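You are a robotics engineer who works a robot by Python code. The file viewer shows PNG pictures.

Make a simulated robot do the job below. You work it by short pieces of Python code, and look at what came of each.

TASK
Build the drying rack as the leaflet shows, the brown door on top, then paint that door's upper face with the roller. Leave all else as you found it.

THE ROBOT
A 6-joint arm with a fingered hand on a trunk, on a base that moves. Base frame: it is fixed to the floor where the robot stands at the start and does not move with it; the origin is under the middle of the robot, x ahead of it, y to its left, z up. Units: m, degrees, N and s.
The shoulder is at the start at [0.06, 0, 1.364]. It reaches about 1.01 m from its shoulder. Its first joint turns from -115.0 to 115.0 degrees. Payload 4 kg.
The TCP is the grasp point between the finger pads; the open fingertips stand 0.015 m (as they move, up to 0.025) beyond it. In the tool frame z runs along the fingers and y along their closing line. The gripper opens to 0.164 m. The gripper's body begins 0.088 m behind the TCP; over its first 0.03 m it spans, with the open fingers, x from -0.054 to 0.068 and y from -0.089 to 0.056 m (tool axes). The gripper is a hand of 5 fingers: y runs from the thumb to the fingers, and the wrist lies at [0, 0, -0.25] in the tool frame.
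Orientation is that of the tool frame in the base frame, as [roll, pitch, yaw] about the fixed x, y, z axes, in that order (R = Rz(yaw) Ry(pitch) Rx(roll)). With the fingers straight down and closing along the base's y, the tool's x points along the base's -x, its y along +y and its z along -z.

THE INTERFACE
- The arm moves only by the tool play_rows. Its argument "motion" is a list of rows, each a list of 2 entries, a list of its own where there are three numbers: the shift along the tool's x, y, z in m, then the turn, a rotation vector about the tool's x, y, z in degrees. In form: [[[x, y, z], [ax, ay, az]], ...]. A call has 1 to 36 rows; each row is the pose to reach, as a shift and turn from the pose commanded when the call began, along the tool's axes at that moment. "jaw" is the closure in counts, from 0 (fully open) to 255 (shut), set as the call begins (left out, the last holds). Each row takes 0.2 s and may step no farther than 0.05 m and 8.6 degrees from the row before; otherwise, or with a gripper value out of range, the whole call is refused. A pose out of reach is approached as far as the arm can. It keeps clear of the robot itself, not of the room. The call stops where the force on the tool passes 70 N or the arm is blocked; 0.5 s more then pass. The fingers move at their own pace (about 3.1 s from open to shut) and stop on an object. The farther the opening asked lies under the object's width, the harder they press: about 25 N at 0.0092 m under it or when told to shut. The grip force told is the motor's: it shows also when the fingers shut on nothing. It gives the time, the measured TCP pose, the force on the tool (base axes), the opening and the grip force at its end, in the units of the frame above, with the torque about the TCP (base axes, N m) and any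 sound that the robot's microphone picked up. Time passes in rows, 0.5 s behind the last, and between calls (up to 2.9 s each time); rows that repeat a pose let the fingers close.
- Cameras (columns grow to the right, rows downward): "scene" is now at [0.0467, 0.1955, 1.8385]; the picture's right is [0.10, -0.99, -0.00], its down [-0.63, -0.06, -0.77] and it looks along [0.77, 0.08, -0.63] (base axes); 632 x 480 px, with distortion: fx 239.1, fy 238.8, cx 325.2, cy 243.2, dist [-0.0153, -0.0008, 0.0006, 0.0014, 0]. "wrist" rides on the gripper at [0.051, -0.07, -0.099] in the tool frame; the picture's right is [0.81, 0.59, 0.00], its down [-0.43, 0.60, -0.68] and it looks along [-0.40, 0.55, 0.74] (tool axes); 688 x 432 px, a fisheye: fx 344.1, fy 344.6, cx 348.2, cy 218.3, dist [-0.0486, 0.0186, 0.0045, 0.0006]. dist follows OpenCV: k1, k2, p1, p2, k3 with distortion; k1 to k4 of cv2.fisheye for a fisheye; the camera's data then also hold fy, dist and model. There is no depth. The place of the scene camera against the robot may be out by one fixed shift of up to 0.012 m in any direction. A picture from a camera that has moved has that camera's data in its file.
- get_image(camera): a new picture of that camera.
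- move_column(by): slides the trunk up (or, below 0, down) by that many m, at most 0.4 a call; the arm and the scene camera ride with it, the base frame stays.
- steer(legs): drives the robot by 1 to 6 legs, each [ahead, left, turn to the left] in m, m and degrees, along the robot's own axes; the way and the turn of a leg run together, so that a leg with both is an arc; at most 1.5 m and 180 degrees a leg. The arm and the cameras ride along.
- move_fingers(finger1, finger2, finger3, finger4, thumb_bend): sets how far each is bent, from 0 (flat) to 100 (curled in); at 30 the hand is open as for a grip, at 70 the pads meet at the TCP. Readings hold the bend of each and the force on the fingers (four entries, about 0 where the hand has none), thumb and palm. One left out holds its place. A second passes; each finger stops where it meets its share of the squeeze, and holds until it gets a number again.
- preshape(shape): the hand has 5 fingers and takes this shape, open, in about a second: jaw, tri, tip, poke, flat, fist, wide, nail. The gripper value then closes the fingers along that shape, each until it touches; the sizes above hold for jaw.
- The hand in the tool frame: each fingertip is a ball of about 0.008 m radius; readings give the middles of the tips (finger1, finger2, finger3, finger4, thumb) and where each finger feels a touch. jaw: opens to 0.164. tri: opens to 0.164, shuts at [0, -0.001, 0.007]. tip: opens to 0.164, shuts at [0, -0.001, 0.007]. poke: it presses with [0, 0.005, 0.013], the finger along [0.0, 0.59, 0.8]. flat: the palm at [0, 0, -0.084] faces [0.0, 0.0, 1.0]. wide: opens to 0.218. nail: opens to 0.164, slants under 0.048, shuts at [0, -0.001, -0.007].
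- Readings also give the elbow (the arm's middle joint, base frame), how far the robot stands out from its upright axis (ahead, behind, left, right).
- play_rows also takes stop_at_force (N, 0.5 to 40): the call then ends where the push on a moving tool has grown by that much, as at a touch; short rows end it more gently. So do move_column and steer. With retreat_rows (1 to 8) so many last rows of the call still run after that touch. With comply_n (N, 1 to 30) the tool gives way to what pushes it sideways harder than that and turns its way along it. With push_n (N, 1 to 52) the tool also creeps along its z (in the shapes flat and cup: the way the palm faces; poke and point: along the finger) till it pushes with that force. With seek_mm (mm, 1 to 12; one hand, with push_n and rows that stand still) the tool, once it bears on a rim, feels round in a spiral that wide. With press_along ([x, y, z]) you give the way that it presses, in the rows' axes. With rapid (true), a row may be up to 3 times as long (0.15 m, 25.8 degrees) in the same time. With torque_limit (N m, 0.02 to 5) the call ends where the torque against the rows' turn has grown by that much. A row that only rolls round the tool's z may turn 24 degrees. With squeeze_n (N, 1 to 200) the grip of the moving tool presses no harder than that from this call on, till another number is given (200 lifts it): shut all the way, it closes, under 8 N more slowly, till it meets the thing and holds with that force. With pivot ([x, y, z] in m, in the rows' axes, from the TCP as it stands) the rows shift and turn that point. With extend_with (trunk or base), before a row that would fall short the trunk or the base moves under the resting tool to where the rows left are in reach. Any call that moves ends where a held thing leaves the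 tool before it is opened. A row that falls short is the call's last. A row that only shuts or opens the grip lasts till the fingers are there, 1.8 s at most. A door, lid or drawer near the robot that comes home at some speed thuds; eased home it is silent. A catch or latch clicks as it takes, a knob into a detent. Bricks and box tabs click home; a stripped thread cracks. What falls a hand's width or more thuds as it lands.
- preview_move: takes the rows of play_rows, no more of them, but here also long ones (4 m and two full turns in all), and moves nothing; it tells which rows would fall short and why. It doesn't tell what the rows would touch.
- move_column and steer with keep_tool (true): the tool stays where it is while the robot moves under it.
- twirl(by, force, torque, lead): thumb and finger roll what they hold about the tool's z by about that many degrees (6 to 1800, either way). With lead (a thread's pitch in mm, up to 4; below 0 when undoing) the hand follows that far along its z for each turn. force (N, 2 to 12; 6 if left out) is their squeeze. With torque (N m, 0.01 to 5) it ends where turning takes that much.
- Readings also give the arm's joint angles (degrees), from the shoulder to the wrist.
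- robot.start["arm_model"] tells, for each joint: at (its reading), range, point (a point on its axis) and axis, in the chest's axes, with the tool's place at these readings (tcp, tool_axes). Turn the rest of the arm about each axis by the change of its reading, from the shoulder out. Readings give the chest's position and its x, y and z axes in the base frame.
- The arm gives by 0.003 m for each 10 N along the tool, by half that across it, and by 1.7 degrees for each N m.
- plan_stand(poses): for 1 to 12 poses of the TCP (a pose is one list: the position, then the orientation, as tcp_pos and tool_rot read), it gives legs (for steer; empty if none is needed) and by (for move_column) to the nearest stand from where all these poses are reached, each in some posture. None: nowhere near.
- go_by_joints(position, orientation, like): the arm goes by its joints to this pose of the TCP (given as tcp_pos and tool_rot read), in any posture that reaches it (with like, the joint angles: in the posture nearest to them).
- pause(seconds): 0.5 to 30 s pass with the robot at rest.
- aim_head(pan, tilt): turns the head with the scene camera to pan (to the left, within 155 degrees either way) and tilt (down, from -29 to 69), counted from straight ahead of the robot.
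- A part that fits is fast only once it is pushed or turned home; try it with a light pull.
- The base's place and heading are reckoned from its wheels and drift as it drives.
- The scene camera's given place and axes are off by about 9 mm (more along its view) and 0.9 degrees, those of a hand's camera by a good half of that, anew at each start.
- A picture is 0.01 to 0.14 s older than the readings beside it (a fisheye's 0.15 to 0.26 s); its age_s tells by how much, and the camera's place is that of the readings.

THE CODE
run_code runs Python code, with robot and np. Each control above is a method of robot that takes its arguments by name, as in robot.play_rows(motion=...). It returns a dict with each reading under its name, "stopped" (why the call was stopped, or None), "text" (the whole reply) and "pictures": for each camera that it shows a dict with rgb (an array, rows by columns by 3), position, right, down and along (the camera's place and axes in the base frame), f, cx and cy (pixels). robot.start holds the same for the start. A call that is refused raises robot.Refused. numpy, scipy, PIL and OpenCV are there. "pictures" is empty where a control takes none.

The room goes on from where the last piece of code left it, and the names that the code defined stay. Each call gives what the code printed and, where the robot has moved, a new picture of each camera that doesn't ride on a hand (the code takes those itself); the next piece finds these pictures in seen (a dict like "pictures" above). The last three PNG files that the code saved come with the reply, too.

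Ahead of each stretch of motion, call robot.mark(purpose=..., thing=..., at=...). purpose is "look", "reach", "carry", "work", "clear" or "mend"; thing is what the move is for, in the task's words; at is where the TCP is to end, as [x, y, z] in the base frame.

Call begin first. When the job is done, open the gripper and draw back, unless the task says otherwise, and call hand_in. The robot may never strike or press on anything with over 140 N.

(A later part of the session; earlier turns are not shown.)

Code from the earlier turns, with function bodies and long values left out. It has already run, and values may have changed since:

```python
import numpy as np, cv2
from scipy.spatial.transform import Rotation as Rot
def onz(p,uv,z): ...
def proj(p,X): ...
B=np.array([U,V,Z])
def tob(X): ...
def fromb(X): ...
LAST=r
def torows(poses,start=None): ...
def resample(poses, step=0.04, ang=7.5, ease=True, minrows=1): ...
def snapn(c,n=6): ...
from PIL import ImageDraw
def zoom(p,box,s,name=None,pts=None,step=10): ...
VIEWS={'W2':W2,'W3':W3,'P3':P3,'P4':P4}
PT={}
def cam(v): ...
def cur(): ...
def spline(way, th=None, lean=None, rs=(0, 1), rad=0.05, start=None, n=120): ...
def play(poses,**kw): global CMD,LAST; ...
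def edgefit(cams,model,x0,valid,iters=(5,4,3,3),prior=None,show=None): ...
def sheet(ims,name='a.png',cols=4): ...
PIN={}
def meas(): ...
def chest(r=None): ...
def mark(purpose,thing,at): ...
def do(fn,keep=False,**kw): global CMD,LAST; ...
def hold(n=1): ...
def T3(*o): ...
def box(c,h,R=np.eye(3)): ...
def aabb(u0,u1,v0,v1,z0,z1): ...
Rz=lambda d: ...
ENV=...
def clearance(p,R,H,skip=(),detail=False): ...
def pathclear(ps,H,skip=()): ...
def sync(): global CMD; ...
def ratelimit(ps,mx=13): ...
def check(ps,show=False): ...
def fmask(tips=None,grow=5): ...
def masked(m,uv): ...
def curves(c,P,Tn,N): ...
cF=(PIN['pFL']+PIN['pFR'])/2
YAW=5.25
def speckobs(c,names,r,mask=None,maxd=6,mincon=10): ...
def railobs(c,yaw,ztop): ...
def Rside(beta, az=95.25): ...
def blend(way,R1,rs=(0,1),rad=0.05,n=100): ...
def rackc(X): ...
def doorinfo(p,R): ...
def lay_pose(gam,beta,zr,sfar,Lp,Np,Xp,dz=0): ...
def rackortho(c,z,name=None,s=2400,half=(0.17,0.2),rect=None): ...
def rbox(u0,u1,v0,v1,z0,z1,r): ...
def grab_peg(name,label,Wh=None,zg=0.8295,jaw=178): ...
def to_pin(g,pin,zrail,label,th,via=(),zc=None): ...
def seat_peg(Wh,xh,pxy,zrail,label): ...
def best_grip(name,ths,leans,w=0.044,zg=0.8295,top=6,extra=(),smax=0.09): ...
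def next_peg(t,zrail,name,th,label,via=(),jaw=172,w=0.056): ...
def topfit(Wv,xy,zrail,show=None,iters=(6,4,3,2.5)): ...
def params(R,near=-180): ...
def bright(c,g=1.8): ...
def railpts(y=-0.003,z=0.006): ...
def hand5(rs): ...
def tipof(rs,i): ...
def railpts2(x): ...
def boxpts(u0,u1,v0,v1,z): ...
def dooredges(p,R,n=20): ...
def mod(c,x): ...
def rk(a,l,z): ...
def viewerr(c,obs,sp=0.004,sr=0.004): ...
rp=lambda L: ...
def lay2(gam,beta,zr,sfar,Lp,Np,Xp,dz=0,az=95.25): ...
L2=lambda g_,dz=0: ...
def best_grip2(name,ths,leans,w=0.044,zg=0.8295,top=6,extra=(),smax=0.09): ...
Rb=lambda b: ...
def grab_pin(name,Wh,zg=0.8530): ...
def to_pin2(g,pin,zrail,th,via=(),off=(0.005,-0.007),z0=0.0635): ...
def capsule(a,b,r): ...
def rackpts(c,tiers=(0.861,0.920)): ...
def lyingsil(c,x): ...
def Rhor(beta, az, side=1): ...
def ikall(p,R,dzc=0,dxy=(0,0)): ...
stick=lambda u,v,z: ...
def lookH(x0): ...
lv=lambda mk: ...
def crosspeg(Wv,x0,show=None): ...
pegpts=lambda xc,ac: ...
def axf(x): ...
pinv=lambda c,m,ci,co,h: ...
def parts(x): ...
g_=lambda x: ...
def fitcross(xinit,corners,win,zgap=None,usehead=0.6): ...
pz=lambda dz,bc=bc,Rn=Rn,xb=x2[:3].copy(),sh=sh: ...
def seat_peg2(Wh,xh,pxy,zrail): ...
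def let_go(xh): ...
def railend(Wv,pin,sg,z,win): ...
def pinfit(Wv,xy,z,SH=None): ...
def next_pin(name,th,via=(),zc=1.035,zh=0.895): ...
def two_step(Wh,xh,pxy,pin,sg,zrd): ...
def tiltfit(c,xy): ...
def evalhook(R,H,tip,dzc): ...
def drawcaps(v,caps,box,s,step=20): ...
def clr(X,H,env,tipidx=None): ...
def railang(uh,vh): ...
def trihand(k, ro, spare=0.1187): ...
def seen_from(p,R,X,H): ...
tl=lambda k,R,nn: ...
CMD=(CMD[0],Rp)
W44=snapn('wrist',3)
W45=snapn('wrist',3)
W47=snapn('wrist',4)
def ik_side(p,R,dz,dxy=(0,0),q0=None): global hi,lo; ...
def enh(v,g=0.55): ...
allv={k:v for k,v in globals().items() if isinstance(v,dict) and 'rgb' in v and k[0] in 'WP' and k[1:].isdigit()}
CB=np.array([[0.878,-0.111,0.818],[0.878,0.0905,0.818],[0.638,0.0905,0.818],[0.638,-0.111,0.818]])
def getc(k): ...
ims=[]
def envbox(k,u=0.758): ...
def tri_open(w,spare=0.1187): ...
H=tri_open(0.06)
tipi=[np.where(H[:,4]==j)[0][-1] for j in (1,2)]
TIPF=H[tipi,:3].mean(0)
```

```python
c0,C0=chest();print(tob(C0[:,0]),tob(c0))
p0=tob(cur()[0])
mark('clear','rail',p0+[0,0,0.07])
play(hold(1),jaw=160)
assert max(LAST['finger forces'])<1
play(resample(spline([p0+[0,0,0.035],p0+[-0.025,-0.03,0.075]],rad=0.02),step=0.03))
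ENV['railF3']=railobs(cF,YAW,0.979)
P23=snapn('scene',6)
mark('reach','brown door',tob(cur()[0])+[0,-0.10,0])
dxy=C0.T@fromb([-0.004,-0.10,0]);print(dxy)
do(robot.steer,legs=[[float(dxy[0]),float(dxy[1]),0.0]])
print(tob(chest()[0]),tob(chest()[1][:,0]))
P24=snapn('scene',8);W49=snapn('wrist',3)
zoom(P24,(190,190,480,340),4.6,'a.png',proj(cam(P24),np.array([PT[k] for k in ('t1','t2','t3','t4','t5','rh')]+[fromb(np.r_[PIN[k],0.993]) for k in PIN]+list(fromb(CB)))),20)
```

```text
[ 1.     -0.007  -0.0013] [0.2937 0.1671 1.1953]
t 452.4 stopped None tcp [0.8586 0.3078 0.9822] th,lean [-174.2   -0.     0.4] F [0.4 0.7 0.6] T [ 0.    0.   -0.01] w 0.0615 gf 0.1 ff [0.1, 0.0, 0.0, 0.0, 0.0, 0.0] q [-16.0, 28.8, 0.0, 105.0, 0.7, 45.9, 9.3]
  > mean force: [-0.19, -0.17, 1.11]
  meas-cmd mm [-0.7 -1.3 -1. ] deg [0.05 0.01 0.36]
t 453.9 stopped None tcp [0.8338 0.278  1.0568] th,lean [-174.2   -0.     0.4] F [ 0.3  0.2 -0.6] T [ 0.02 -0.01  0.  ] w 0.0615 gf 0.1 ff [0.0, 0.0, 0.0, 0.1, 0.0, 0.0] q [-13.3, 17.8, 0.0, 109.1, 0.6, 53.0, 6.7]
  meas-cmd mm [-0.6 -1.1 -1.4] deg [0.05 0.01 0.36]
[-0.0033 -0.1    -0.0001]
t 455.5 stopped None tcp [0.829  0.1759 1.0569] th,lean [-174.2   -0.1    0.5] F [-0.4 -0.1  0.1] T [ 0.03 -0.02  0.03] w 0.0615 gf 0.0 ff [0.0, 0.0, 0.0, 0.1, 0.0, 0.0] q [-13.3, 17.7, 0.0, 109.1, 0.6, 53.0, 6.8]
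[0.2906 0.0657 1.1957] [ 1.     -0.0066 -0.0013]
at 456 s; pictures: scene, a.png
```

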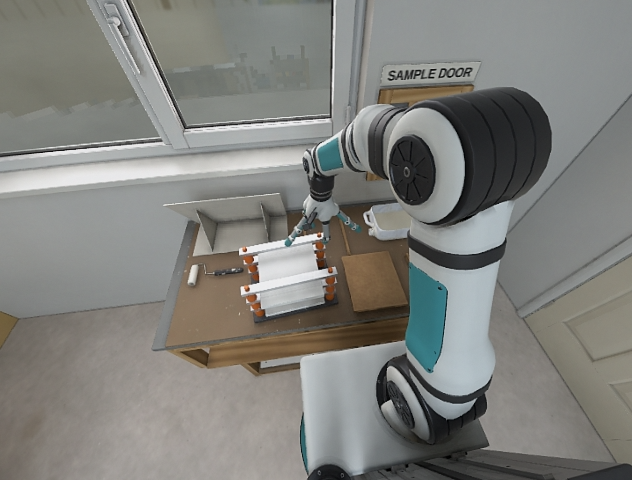

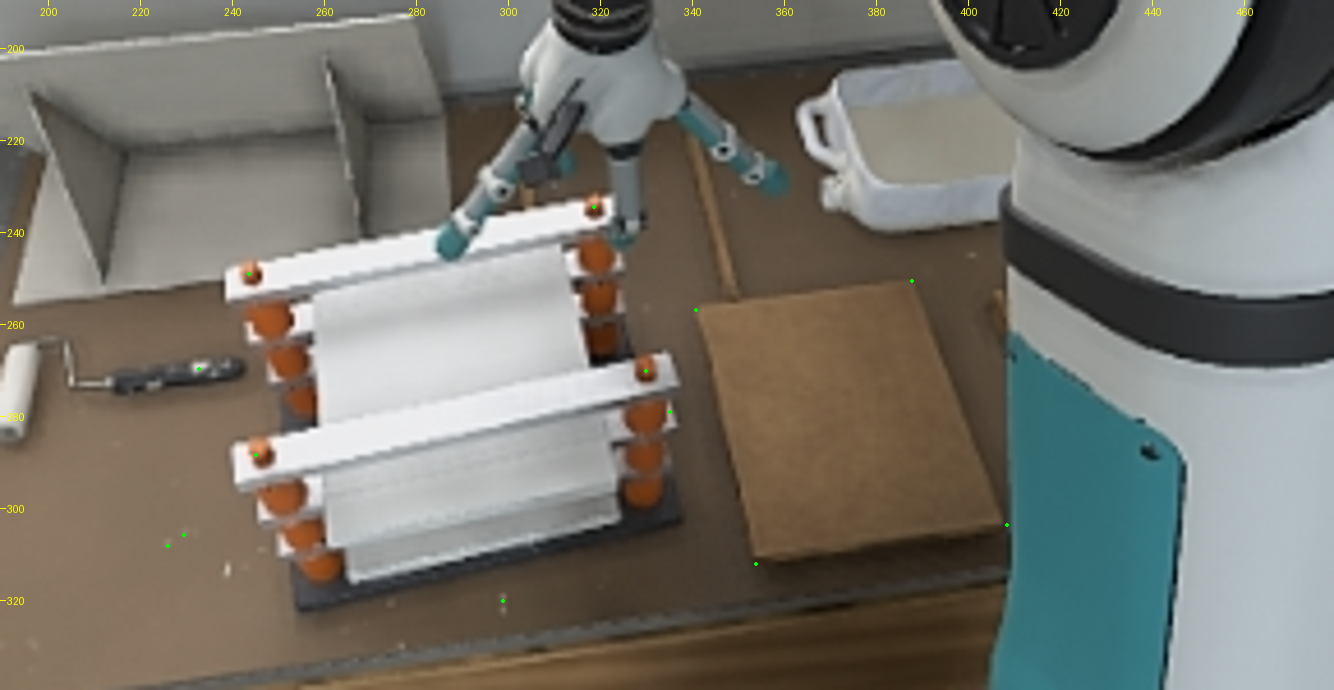

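```python
for Pv in (P23,P24):
    c=cam(Pv);o=speckobs(c,['t1','t2','t3','t4','t5'],2,None,2)
    print([(n,((tob(onz(c,[b],0.7856))[0]-tob(PT[n]))[:2]*1000).round(1).tolist()) for n,b in o])
zoom(enh(W49,0.8),(0,0,688,432),2,'a.png',step=40)
ENV['brown']=aabb(0.638,0.878,-0.109,0.091,0.786,0.821)
HF=tri_open(0.06)
R60=Rside(60,90);print(params(R60,-250))
tipH=np.array([0.758,-0.124,0.822]);pH=tob(fromb(tipH)-R60@TIPF);print(pH)
p0=tob(cur()[0])
d=blend([(0.80,0.03,1.04),pH+[0,-0.012,0.07],pH],R60,rs=(0.03,0.85),rad=0.08)
ps=ratelimit(resample(d,step=0.04,ang=8));check(ps,True);pathclear(ps,HF);print([round(clearance(p,R,HF),3) for p,R in ps])
```

```text
[('t3', [1.4, 2.1]), ('t4', [3.4, 0.1]), ('t5', [2.8, -0.1])]
[('t1', [-7.7, 1.4]), ('t2', [2.3, -0.5]), ('t3', [3.1, 0.9]), ('t4', [3.0, -2.7]), ('t5', [4.3, -1.1])]
(np.float64(-270.0), array([ 0., 30.]))
[ 0.758  -0.1004  0.8426]
rows 16 ik err 0.0 q min [-13.  17.   0. 106.   1.  50.   5.] max [ 35.  48.   0. 112.  32.  58.  31.] max step 5.0
[[-13.  18.   0. 109.   1.  53.   6.]
 [-11.  17.   0. 110.   1.  53.   5.]
 [ -5.  17.   0. 112.   4.  53.   6.]
 [ -1.  17.   0. 112.   6.  55.   7.]
 [  3.  18.   0. 112.   8.  56.   9.]
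 [  6.  19.   0. 112.  11.  56.  12.]
 [ 10.  21.   0. 112.  13.  57.  14.]
 [ 13.  22.   0. 112.  15.  57.  17.]
 [ 17.  24.   0. 111.  17.  58.  19.]
 [ 20.  26.   0. 111.  20.  58.  22.]
 [ 23.  28.   0. 111.  22.  57.  25.]
 [ 26.  31.   0. 110.  24.  57.  27.]
 [ 30.  33.   0. 110.  26.  57.  29.]
 [ 33.  37.   0. 109.  29.  56.  31.]
 [ 35.  42.   0. 107.  30.  53.  31.]
 [ 35.  46.   0. 106.  32.  51.  29.]
 [ 35.  48.   0. 106.  32.  50.  28.]]
clearance 15 [('brown', 0.0062, 2), ('slat1', 0.025, 1), ('bench', 0.0272, 1), ('slat2', 0.0401, 1)]
[np.float64(0.047), np.float64(0.053), np.float64(0.069), np.float64(0.082), np.float64(0.074), np.float64(0.071), np.float64(0.075), np.float64(0.082), np.float64(0.096), np.float64(0.117), np.float64(0.115), np.float64(0.096), np.float64(0.071), np.float64(0.039), np.float64(0.014), np.float64(0.006)]
at 456 s; pictures: a.png
```

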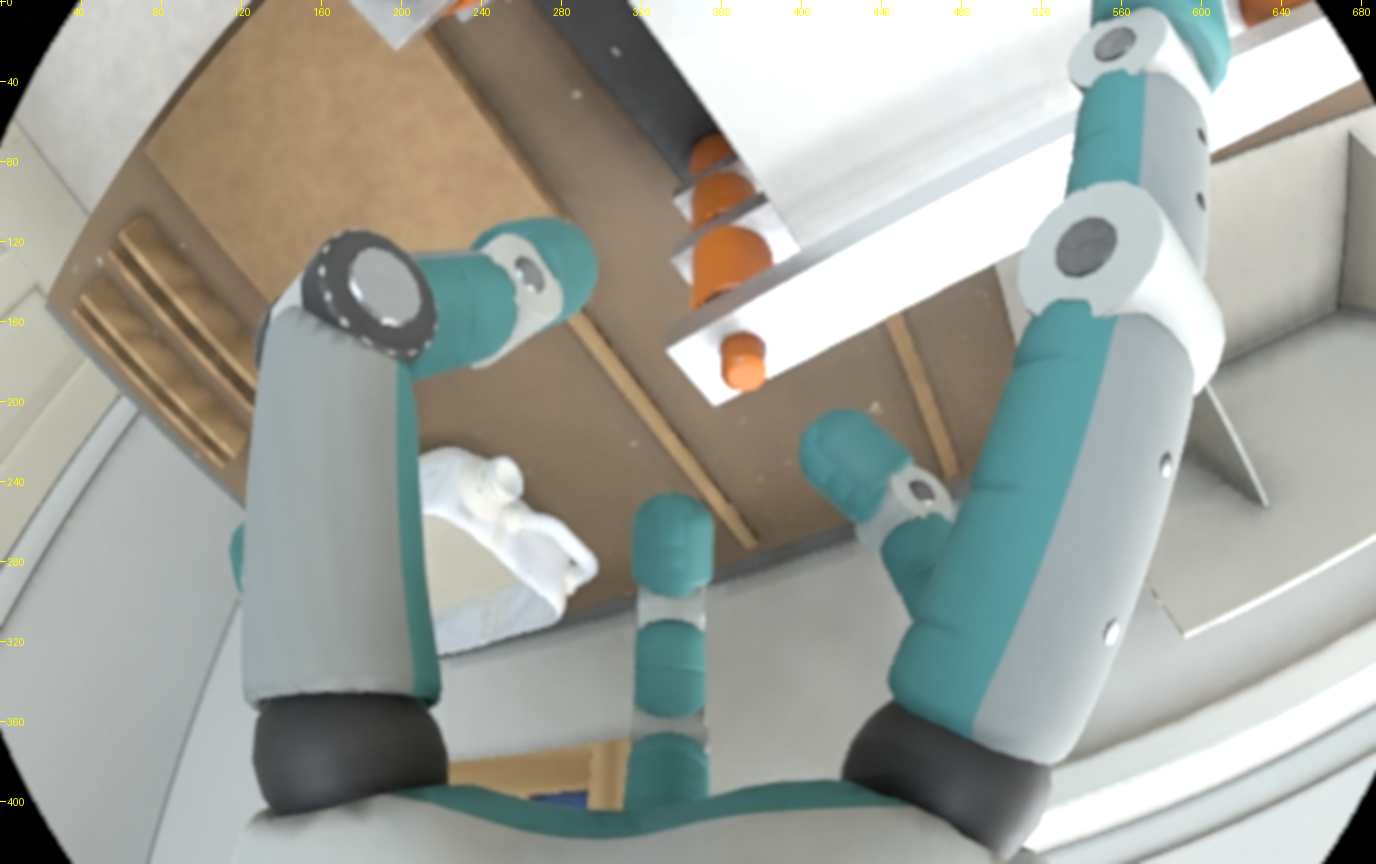

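```python
HF=tri_open(0.068);TIPF=HF[tipi,:3].mean(0);R58=Rside(58,90)
tipH=np.array([0.758,-0.123,0.832]);pH=tob(fromb(tipH)-R58@TIPF)
d=blend([(0.80,0.03,1.04),pH+[0,-0.008,0.07],pH],R58,rs=(0.03,0.85),rad=0.08)
ps=ratelimit(resample(d,step=0.04,ang=8));e=check(ps);cl=pathclear(ps,HF)
assert e<1 and cl>0.005
mark('reach','brown door',pH-[0,0,0.035])
play(ps,jaw=150)
print(LAST['fingertips'])
W50=snapn('wrist',4);P25=snapn('scene',6)
zoom(enh(W50,0.75),(0,0,688,432),2,'a.png',step=40)
```

```text
rows 16 ik err 0.0 q min [-13.  17.   0. 106.   1.  52.   5.] max [ 36.  47.   0. 112.  33.  59.  31.] max step 5.0
clearance 15 [('brown', 0.009, 1), ('slat1', 0.0344, 2), ('bench', 0.0372, 1), ('slat2', 0.0486, 1)]
t 459.7 stopped None tcp [ 0.7598 -0.0965  0.8556] th,lean [-270.2    0.1   32. ] F [-0.6  0.3  0.1] T [-0.   -0.02 -0.07] w 0.0675 gf 0.1 ff [0.0, 0.0, 0.1, 0.0, 0.0, 0.0] q [35.2, 46.5, 0.0, 106.3, 33.2, 52.1, 28.0]
  meas-cmd mm [1.8 0.9 0.5] deg [-0.    0.   -0.16]
[[0.1128, -0.0372, -0.0117], [0.0244, 0.0339, 0.0061], [-0.0246, 0.0347, 0.0072], [-0.1121, -0.0365, -0.0099], [-0.0001, -0.0426, 0.0073]]
at 460 s; pictures: scene, a.png
```

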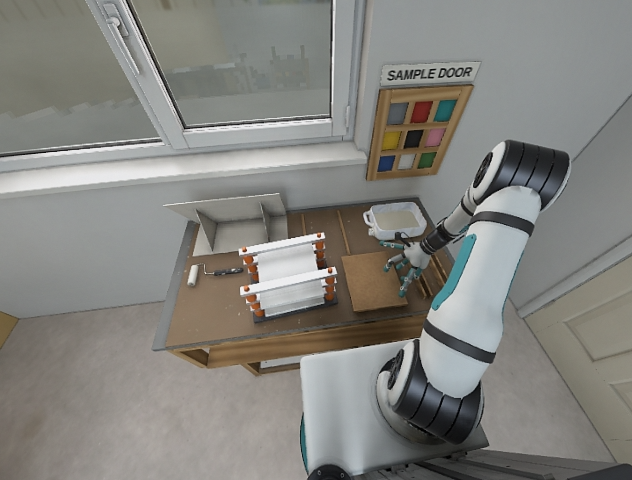

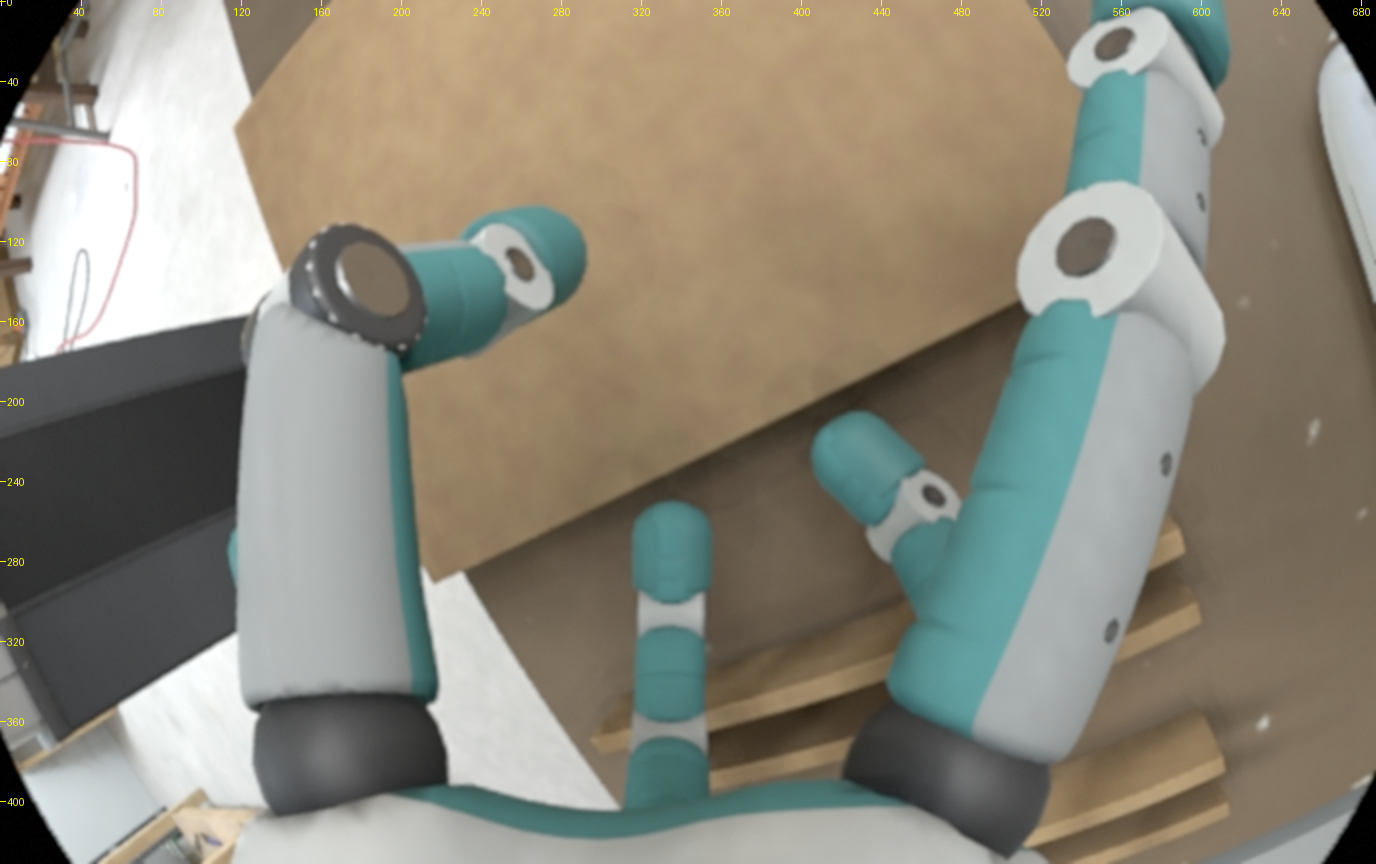

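```python
DB=np.array([0.12,0.1])
def flat_sil(c,x,D=DB):
    R=Rz(x[2]*100);P=[];Tn=[];N=[]
    for sg in (1,-1):
        for t in np.linspace(-1,1,60)[1:-1]:
            P.append([t*D[0],sg*D[1],0]);Tn.append([1,0,0]);N.append([0,sg,0])
            P.append([sg*D[0],t*D[1],0]);Tn.append([0,1,0]);N.append([sg,0,0])
    P,Tn,N=[fromb(np.array(a,float)@R.T) for a in (P,Tn,N)]
    uv,nr=curves(c,P+fromb([x[0],x[1],x[3]]),Tn,N);return uv,nr
def brownvalid(mask):
    def f(c,m,ci,co,h):
        ok=(ci[:,0]-ci[:,2]>20)&(ci.mean(1)>60)
        return ok&~masked(mask,m[0]) if (mask is not None and c['model']=='fisheye') else ok
    return f
c=cam(W50);mk=fmask(grow=8);SH=[None]
xb,n_,rms=edgefit([c],flat_sil,[0.758,-0.009,0,0.821],brownvalid(mk),iters=(8,6,4,3),show=SH);print(xb,n_,rms)
uv=flat_sil(c,xb)[0];ok=(uv[:,0]>0)&(uv[:,0]<688)&(uv[:,1]>0)&(uv[:,1]<432)
zoom(enh(W50,0.75),(60,0,688,432),2.2,'a.png',uv[ok],40)
print('slat1 top',tob(onz(c,[(295,369.5),(299,376.5),(588,267.5),(593,276),(400,336),(404,345)],xb[3])).round(4))
p,R=meas();print(tob(np.array(LAST['fingertips'])@R.T+p).round(4),tob(c['position']))
```

```text
[ 0.757  -0.0079 -0.0068  0.8175] 81 0.0570308894186521
slat1 top [[ 0.6598 -0.1786  0.8175]
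 [ 0.6589 -0.185   0.8175]
 [ 0.8525 -0.182   0.8175]
 [ 0.854  -0.1882  0.8175]
 [ 0.7418 -0.1758  0.8175]
 [ 0.7411 -0.1824  0.8175]]
[[ 0.8726 -0.0714  0.8852]
 [ 0.7841 -0.122   0.8325]
 [ 0.7351 -0.122   0.8311]
 [ 0.6477 -0.0704  0.8833]
 [ 0.7598 -0.0565  0.872 ]] [ 0.8174 -0.0897  0.9789]
at 460 s; pictures: a.png
```

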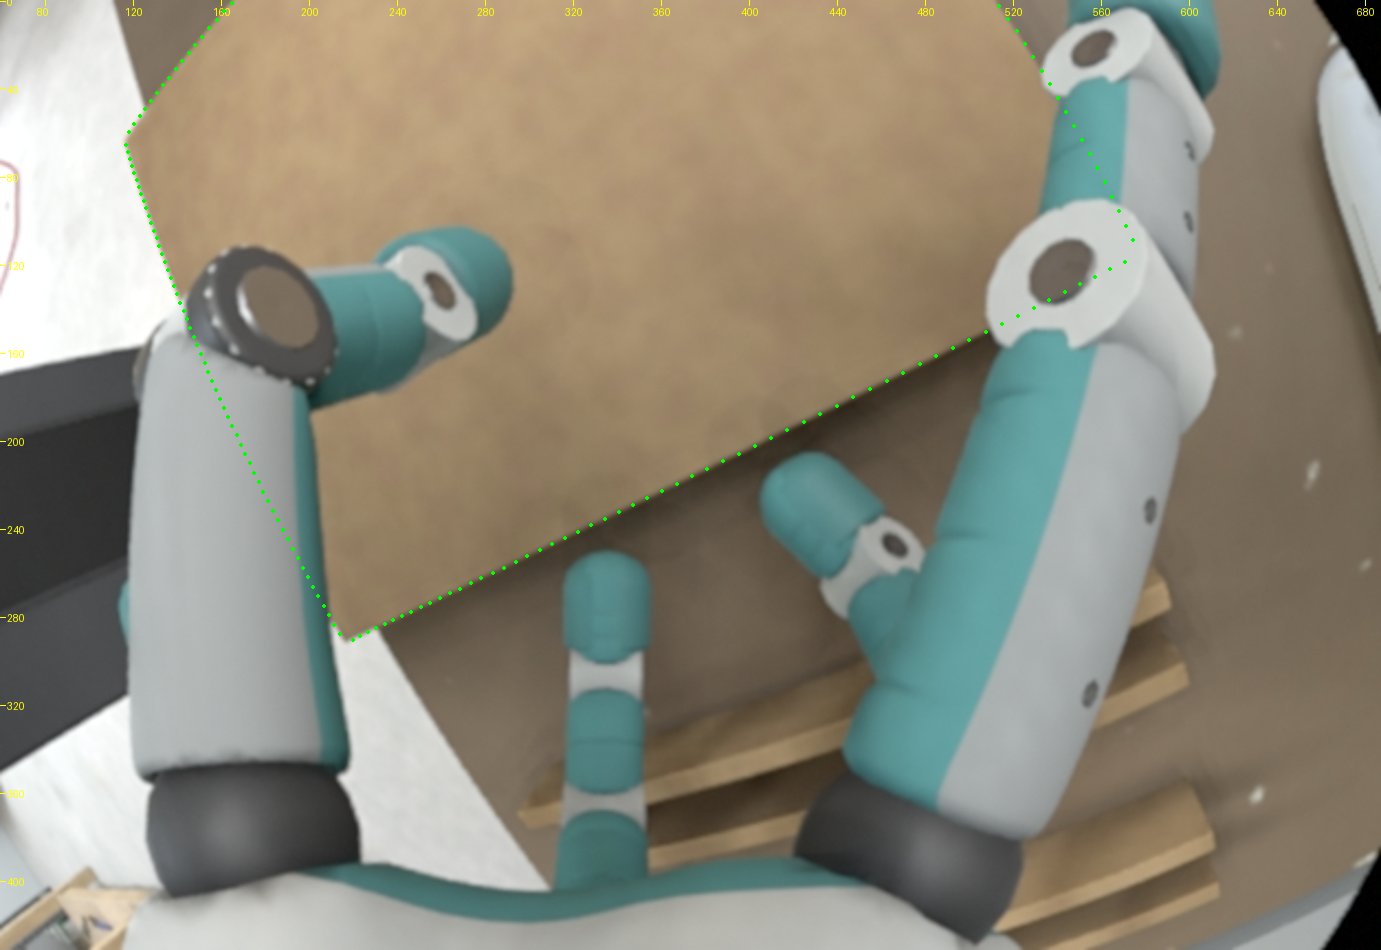

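```python
AZ=89.4;RS=lambda b:Rside(b,AZ+0.16)
ENV['brown']=box([xb[0],xb[1],xb[3]-0.0075],[0.12,0.1,0.0075],Rz(xb[2]*100));ENV['slat1']=aabb(0.655,0.857,-0.188,-0.180,0.786,0.818)
TIPF=np.array(LAST['fingertips'])[1:3].mean(0);print(TIPF)
dm=tob(meas()[0]-cur()[0])
def attip(v,z,b,u=0.757): return fromb(np.array([u,v,z])-[dm[0],dm[1],0])-RS(b)@TIPF,RS(b)
ps=[attip(-0.1205,z,58) for z in (0.824,0.814,0.806,0.801,0.798,0.796,0.7945,0.793,0.7915,0.790)]
check(ps);print([clearance(p+fromb([dm[0],dm[1],0]),R,HF,('bench',),True)[:2] for p,R in ps[::3]])
play(ps,stop_at_force=2)
p,R=meas();print(tob(np.array(LAST['fingertips'])@R.T+p).round(4),LAST.get('touch'))
W51=snapn('wrist',4);c=cam(W51);mk=fmask(grow=8)
xb2,n_,rms=edgefit([c],flat_sil,xb,brownvalid(mk),iters=(8,6,4,3));print(xb2,n_,rms)
uv=flat_sil(c,xb2)[0];ok=(uv[:,0]>0)&(uv[:,0]<688)&(uv[:,1]>0)&(uv[:,1]<432)
zoom(enh(W51,0.75),(60,0,688,432),2.2,'a.png',uv[ok],40)
```

```text
[-0.0001  0.0343  0.0066]
rows 10 ik err 0.0 q min [ 35.  47.   0. 105.  33.  49.  25.] max [ 35.  52.   0. 107.  35.  52.  28.] max step 1.0
[[('brown', 0.0056, 1), ('slat1', 0.0288, 1)], [('brown', 0.0038, 1), ('slat1', 0.0102, 1)], [('brown', 0.0057, 1), ('slat1', 0.0064, 1)], [('brown', 0.0046, 4), ('slat1', 0.0048, 1)]]
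t 462.2 stopped stopped in row 8: the force on the tool changed by as much as was asked; the commanded pose now lies on the row's line, as far along as the tool got tcp [ 0.7561 -0.0959  0.8212] th,lean [-270.7    0.4   31.9] F [-0.5 -0.3  1.9] T [-0.05 -0.04  0.02] w 0.067 gf 0.0 ff [0.0, 0.9, 0.1, 0.0, 0.0, 0.1] q [35.4, 50.9, 0.0, 105.1, 34.8, 49.4, 25.9]
  > touch: [-, [0.0202, 0.0362, 0.0159], -, -, -]
  > stopped in row 8: the force on the tool changed by as much as was asked; the commanded pose now lies on the row's line, as far along as the tool got
[[ 0.8692 -0.0718  0.8508]
 [ 0.7801 -0.1201  0.7972]
 [ 0.7307 -0.1208  0.7976]
 [ 0.6443 -0.0688  0.8489]
 [ 0.7565 -0.0558  0.8375]] [None, [0.0202, 0.0362, 0.0159], None, None, None]
[ 0.7562 -0.0095 -0.0063  0.8189] 59 0.057021714592899
at 462 s; pictures: scene, a.png
```

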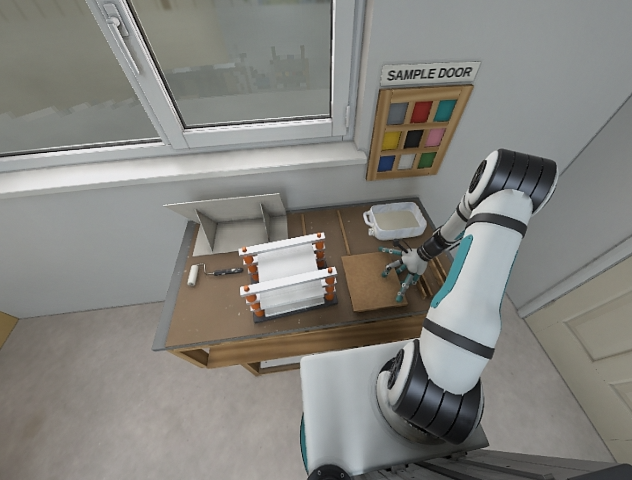

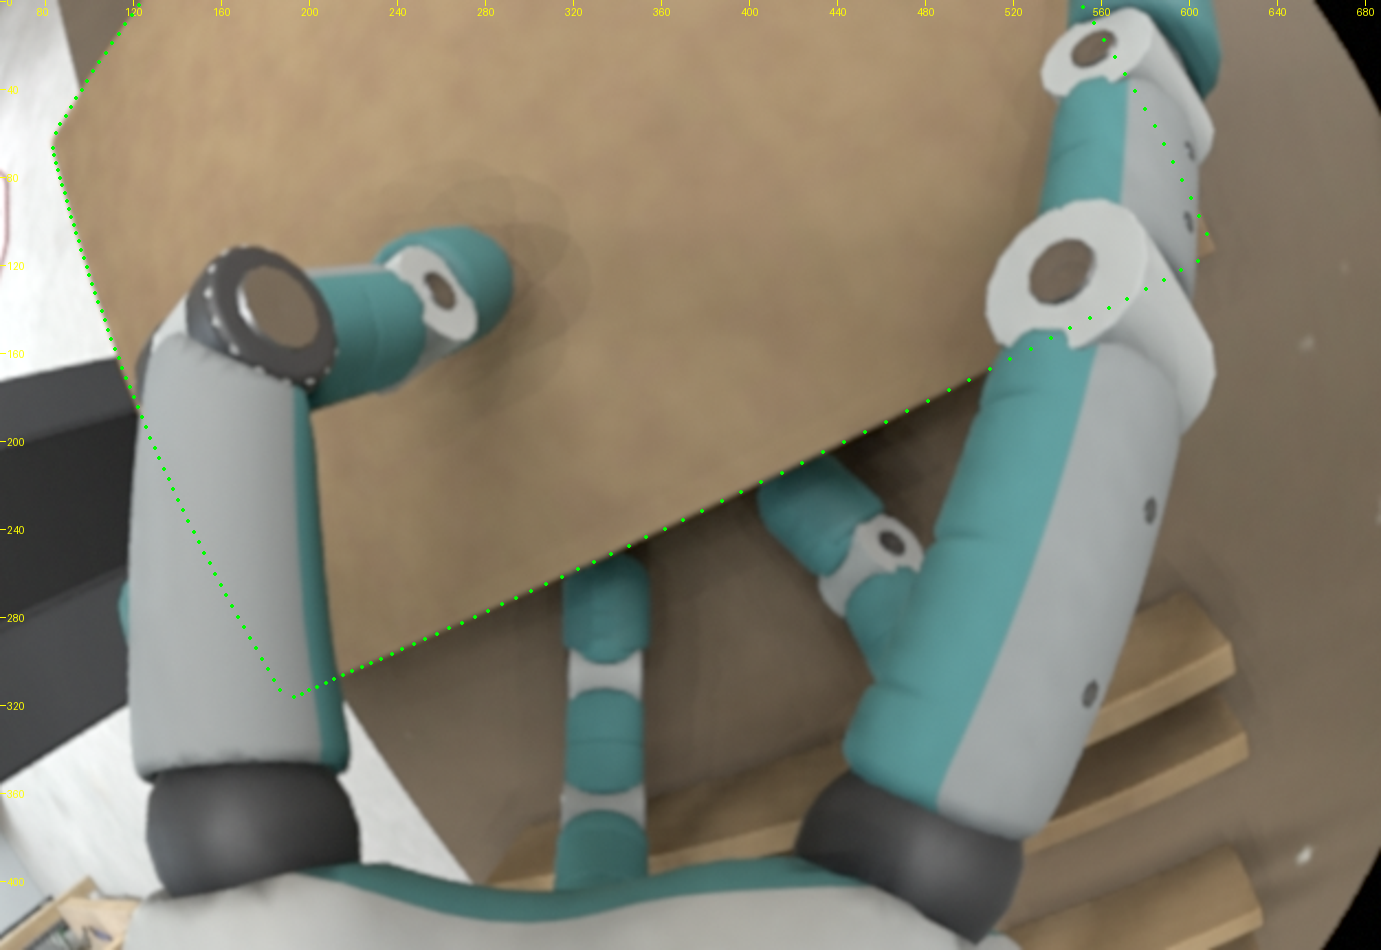

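```python
sync();CMD=(CMD[0],RS(58))
t0=tob(CMD[0]+CMD[1]@TIPF);tm=tob(meas()[0]+meas()[1]@TIPF);print(t0,tm)
way=[(-0.1190,56,0),(-0.1165,53,-0.0002),(-0.1135,49.5,-0.0004),(-0.1105,46,-0.0007),(-0.1075,42,-0.001),(-0.1045,38.5,-0.0012),(-0.1015,36,-0.0012),(-0.098,34,-0.0012),(-0.094,32.5,-0.0012),(-0.090,31.5,-0.0012),(-0.087,31,-0.0012)]
ps=[(fromb([t0[0],v+t0[1]-tm[1],t0[2]+dz])-RS(b)@TIPF,RS(b)) for v,b,dz in way]
check(ps)
for p,R in ps: print(clearance(p+fromb(tm-t0),R,HF,('bench',),True)[:2])
dn=(CMD[1].T@np.array([0,0,-1.])).round(4).tolist();print(dn)
print(robot.preview_move(motion=torows(ps))['text'][:80])
```

```text
sync [ 0.4  1.1 -0.2]
[ 0.7562 -0.1203  0.7972] [ 0.7557 -0.1215  0.7974]
rows 11 ik err 0.0 q min [35. 51.  0. 91. 35. 49. 19.] max [ 41.  65.   0. 105.  42.  76.  26.] max step 4.0
[('brown', 0.0031, 1), ('slat1', 0.0074, 1)]
[('brown', 0.001, 1), ('slat1', 0.0072, 1)]
[('brown', -0.0014, 1), ('slat1', 0.0075, 1)]
[('brown', -0.003, 1), ('slat1', 0.0076, 1)]
[('brown', -0.0036, 1), ('slat1', 0.0069, 1)]
[('brown', -0.0042, 1), ('slat1', 0.0059, 1)]
[('brown', -0.0049, 1), ('slat1', 0.0061, 1)]
[('brown', -0.0054, 1), ('slat1', 0.0067, 1)]
[('brown', -0.0059, 1), ('slat1', 0.0082, 1)]
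[('brown', -0.0064, 1), ('slat1', 0.0104, 1)]
[('brown', -0.0063, 1), ('slat1', 0.0119, 1)]
[-0.0, 0.5299, 0.848]
every row is in reach
fingertips at the last pose, as now bent (base frame): [[0
at 462 s; pictures: scene
```

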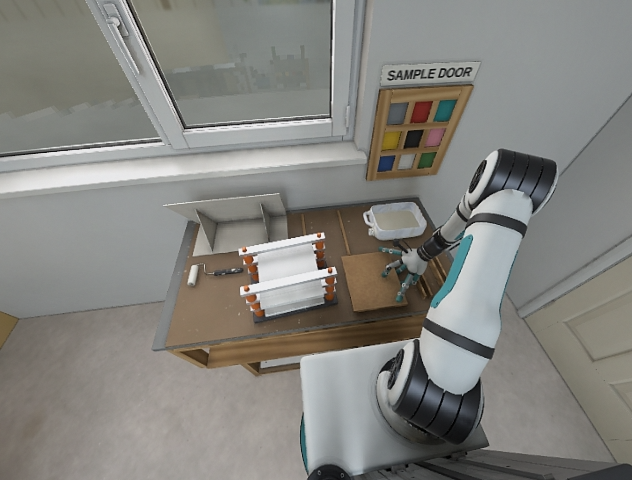

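```python
way=[(-0.1195,55,0),(-0.117,51.5,-0.0003),(-0.114,47.5,-0.0006),(-0.111,43.5,-0.001),(-0.108,40,-0.0012),(-0.105,37,-0.0012),(-0.102,34.5,-0.0012),(-0.0995,33,-0.0012),(-0.0975,32,-0.0012)]
ps=[(fromb([t0[0],v+t0[1]-tm[1],t0[2]+dz])-RS(b)@TIPF,RS(b)) for v,b,dz in way]
print([clearance(p+fromb(tm-t0),R,HF,('bench','brown'),True)[0][1] for p,R in ps])
play(ps,push_n=2.5,press_along=dn)
p,R=meas();print(tob(np.array(LAST['fingertips'])@R.T+p).round(4),LAST.get('touch'),LAST['bend'])
if LAST.get('touch'): print([tob(R@np.array(t)+p).round(4) for t in LAST['touch'] if t is not None])
W52=snapn('wrist',4);c=cam(W52);mk=fmask(grow=8);P26=snapn('scene',6)
xb3,n_,rms=edgefit([c],flat_sil,xb2,brownvalid(mk),iters=(14,10,8,6,4,3));print(xb3,n_,rms)
uv=flat_sil(c,xb3)[0];ok=(uv[:,0]>0)&(uv[:,0]<688)&(uv[:,1]>0)&(uv[:,1]<432)
zoom(enh(W52,0.75),(60,0,688,432),2.2,'a.png',uv[ok],40)
```

```text
[0.0062, 0.0056, 0.0059, 0.0048, 0.0047, 0.0039, 0.0044, 0.0044, 0.0047]
t 464.4 stopped None tcp [ 0.7567 -0.0864  0.831 ] th,lean [-270.4    0.7   57.3] F [ 0.5 -1.4  4.6] T [-0.24 -0.03  0.02] w 0.0681 gf 0.1 ff [0.0, 2.5, 2.5, 0.0, 0.1, 0.0] q [41.4, 63.7, 0.0, 91.2, 41.1, 75.3, 19.0]
  > touch: [-, [0.0338, 0.0542, -0.0048], [-0.033, 0.0539, -0.0047], -, -]
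[[ 0.8694 -0.0772  0.869 ]
 [ 0.7821 -0.0991  0.7973]
 [ 0.7324 -0.0991  0.7992]
 [ 0.6446 -0.0739  0.8667]
 [ 0.7568 -0.0572  0.8629]] [None, [0.0338, 0.0542, -0.0048], [-0.033, 0.0539, -0.0047], None, None] [0.0, 53.0, 53.0, 0.0, 54.0]
[array([ 0.7903, -0.12  ,  0.7881]), array([ 0.7235, -0.1191,  0.7881])]
[ 0.7565 -0.0056 -0.0042  0.8209] 56 0.11491763550533506
at 464 s; pictures: scene, a.png
```

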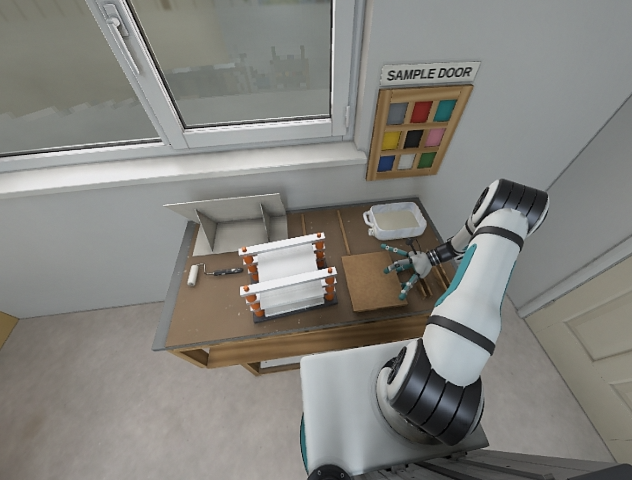

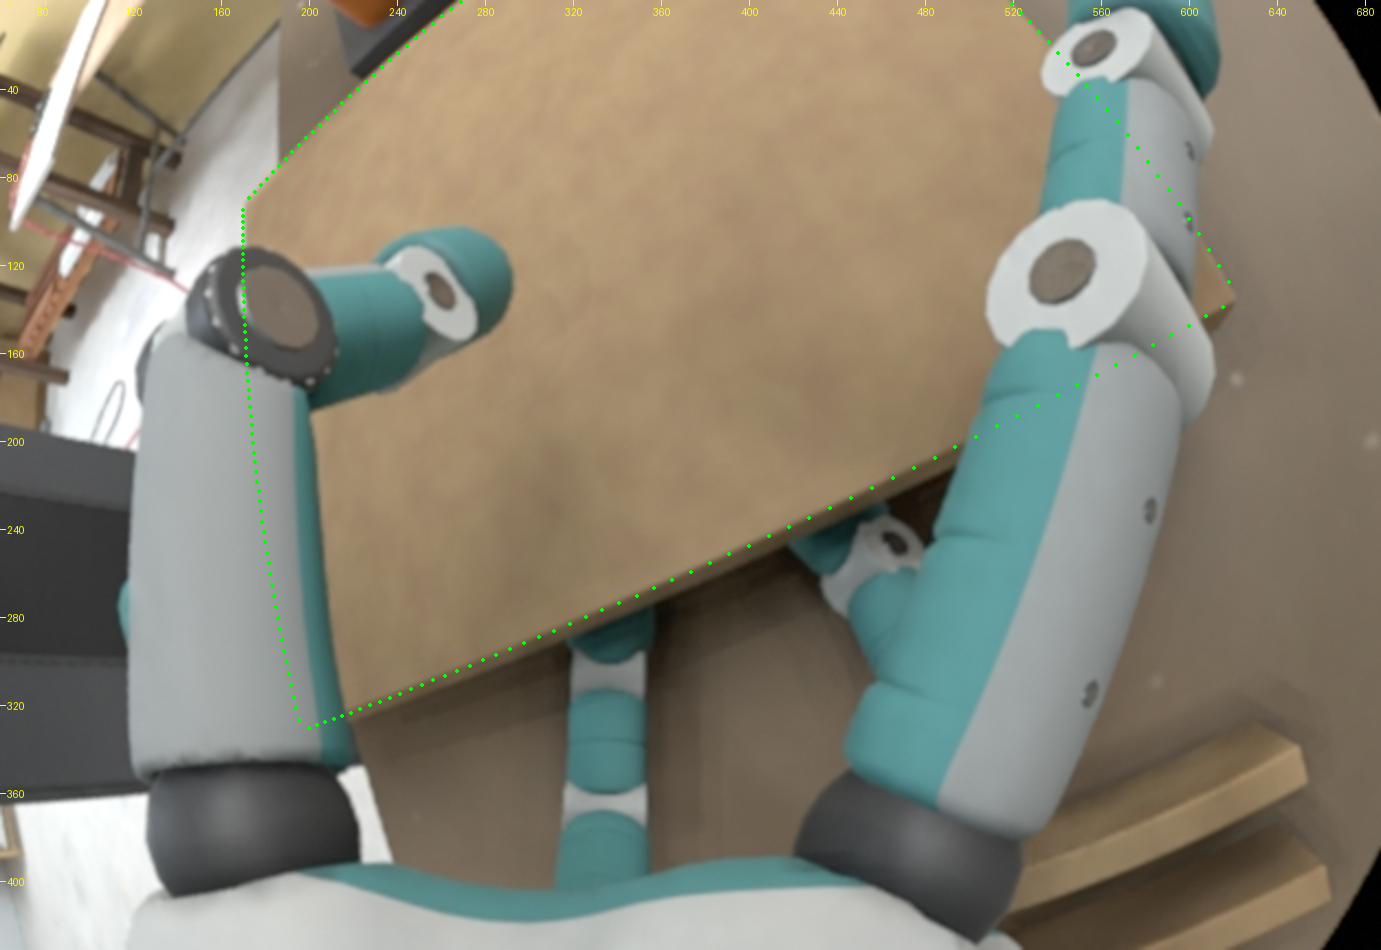

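```python
sync();CMD=(CMD[0],RS(32));p0=tob(CMD[0]);print(p0)
ps=[(fromb(p0+[0,dv,0.0004]),RS(32)) for dv in (0.003,0.007,0.011,0.014,0.016)]
play(ps,stop_at_force=8)
p,R=meas();print(tob(np.array(LAST['fingertips'])@R.T+p).round(4),LAST.get('touch'),LAST['bend'])
if LAST.get('touch'): print([tob(R@np.array(t)+p).round(4) for t in LAST['touch'] if t is not None])
W53=snapn('wrist',4);c=cam(W53);mk=fmask(grow=8);P27=snapn('scene',6)
xb4,n_,rms=edgefit([c],flat_sil,xb3+[0,0.004,0,0],brownvalid(mk),iters=(16,12,8,6,4,3));print(xb4,n_,rms)
uv=flat_sil(c,xb4)[0];ok=(uv[:,0]>0)&(uv[:,0]<688)&(uv[:,1]>0)&(uv[:,1]<432)
zoom(enh(W53,0.75),(60,0,688,432),2.2,'a.png',uv[ok],40)
```

```text
sync [-0.6  1.2 -1. ]
[ 0.7561 -0.0852  0.83  ]
t 465.9 stopped None tcp [ 0.7567 -0.0704  0.8316] th,lean [-270.4    0.5   57.6] F [-0.3 -2.9  4.3] T [-0.21  0.06  0.02] w 0.0674 gf 0.1 ff [0.0, 2.2, 3.5, 0.0, 0.1, 0.1] q [40.1, 63.1, 0.0, 93.2, 42.4, 74.1, 18.6]
  > touch: [-, [0.0337, 0.0505, -0.0065], [-0.0344, 0.052, -0.0061], -, -]
  meas-cmd mm [ 0.6 -1.2  1.2] deg [-0.4  -0.1  -0.02]
[[ 0.8695 -0.0612  0.8695]
 [ 0.7819 -0.0827  0.798 ]
 [ 0.7314 -0.0828  0.7998]
 [ 0.6447 -0.0583  0.8675]
 [ 0.7568 -0.0414  0.8637]] [None, [0.0337, 0.0505, -0.0065], [-0.0344, 0.052, -0.0061], None, None] [0.0, 54.0, 53.0, 0.0, 54.0]
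[array([ 0.7902, -0.1032,  0.7925]), array([ 0.7221, -0.1031,  0.7909])]
[ 0.7594 -0.0075 -0.0032  0.8197] 45 0.22280183634319395
at 466 s; pictures: scene, a.png
```

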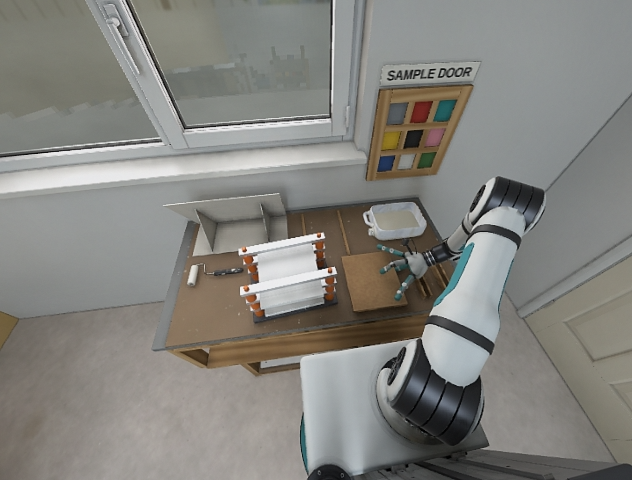

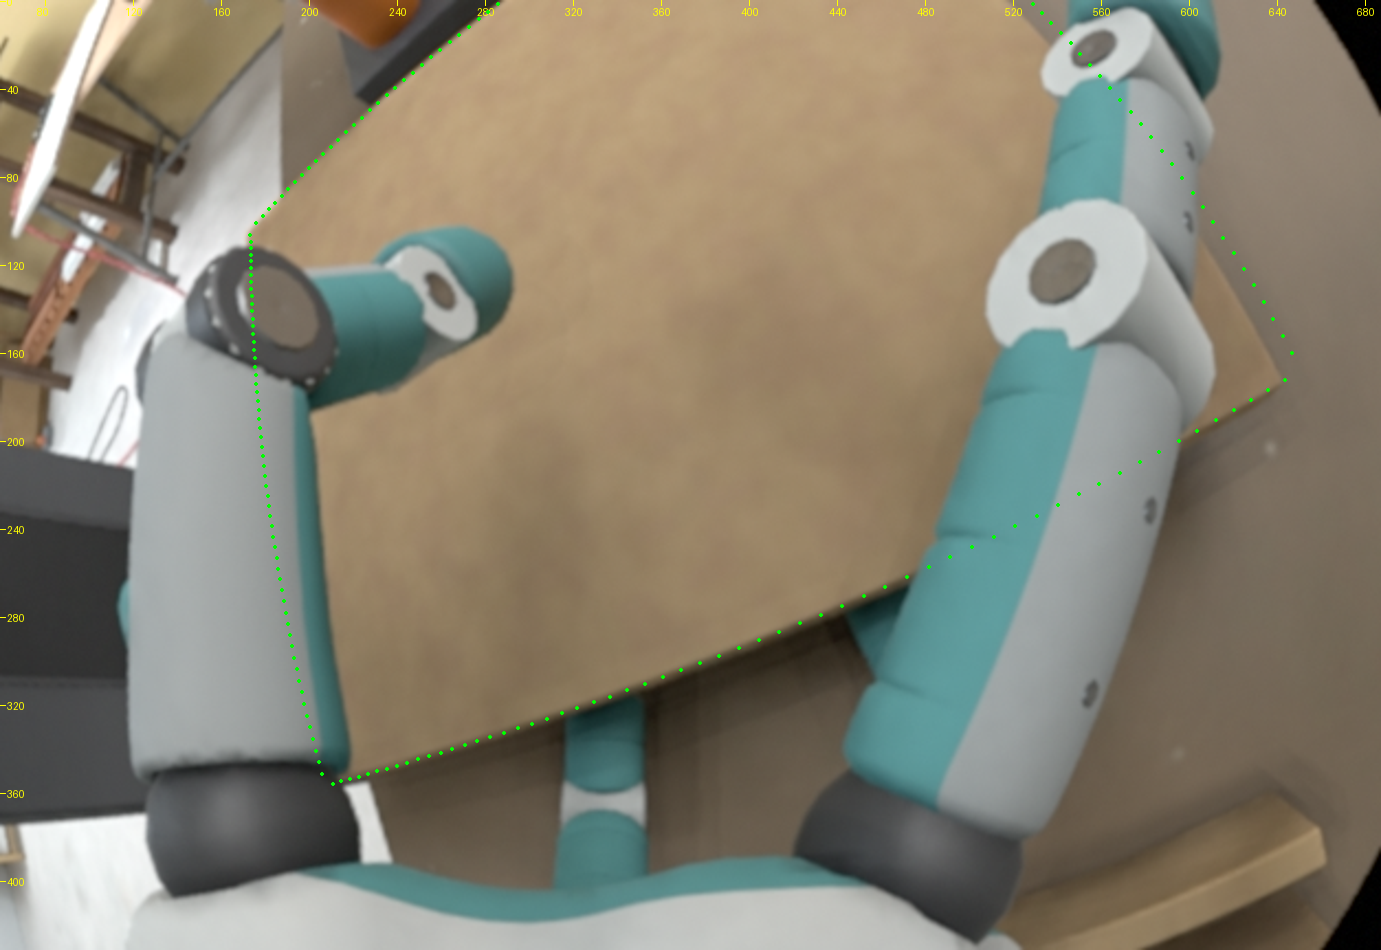

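```python
play(hold(1),jaw=255)
p,R=meas();print(tob(np.array(LAST['fingertips'])@R.T+p).round(4),LAST.get('touch'),LAST['bend'],LAST['fingertips'])
def door_sil(c,x,R0):
    # top face outline; x: centre (3) + rotvec (3); door axes: X long, Y short (to the left), Z up
    R=Rot.from_rotvec(x[3:6]).as_matrix()@R0;P=[];Tn=[];N=[]
    for sg in (1,-1):
        for t in np.linspace(-1,1,60)[1:-1]:
            P.append([t*0.12,sg*0.1,0]);Tn.append([1,0,0]);N.append([0,sg,0])
            P.append([sg*0.12,t*0.1,0]);Tn.append([0,1,0]);N.append([sg,0,0])
    P,Tn,N=[np.array(a,float)@R.T for a in (P,Tn,N)]
    return curves(c,P+x[:3],Tn,N)
def Rdoor(g,yaw=0): return B.T@Rz(yaw)@Rot.from_rotvec([-np.radians(g),0,0]).as_matrix()
W54=snapn('wrist',4);P28=snapn('scene',6);c=cam(W54);mk=fmask(grow=8)
x0=np.r_[fromb([0.757,-0.001,0.828]),0,0,0];R0=Rdoor(7,-0.4)
uv=door_sil(c,x0,R0)[0];ok=(uv[:,0]>0)&(uv[:,0]<688)&(uv[:,1]>0)&(uv[:,1]<432)
zoom(enh(W54,0.75),(60,0,688,432),2.2,'a.png',uv[ok],40)
zoom(P28,(320,220,460,330),8,'b.png',door_sil(cam(P28),x0,R0)[0][::3])
```

```text
t 469.0 stopped None tcp [ 0.756  -0.0691  0.8304] th,lean [-270.5    0.5   58.6] F [-0.8  0.9 -0.4] T [ 0.3   0.   -0.02] w 0.0302 gf 25.5 ff [0.0, 10.2, 10.7, 0.1, 20.2, 0.1] q [40.1, 63.6, 0.0, 92.8, 42.6, 74.9, 18.4]
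  > mean force: [-1.15, -1.02, 1.83]
  > touch: [-, [0.017, 0.0231, 0.0004], [-0.0166, 0.0241, 0.001], -, [0.0008, 0.0043, 0.0038]]
  meas-cmd mm [-0.1  0.1  0. ] deg [ 0.6  -0.   -0.02]
[[ 0.8589 -0.054   0.8593]
 [ 0.7727 -0.0801  0.8046]
 [ 0.7395 -0.0804  0.804 ]
 [ 0.6541 -0.0528  0.8585]
 [ 0.7559 -0.0681  0.8293]] [None, [0.017, 0.0231, 0.0004], [-0.0166, 0.0241, 0.001], None, [0.0008, 0.0043, 0.0038]] [15.0, 59.0, 59.0, 15.0, 74.0] [[0.1027, -0.033, -0.0014], [0.0168, 0.0277, 0.0042], [-0.0164, 0.0285, 0.004], [-0.1021, -0.0321, -0.0014], [-0.0001, 0.0004, 0.0014]]
at 469 s; pictures: scene, a.png, b.png
```

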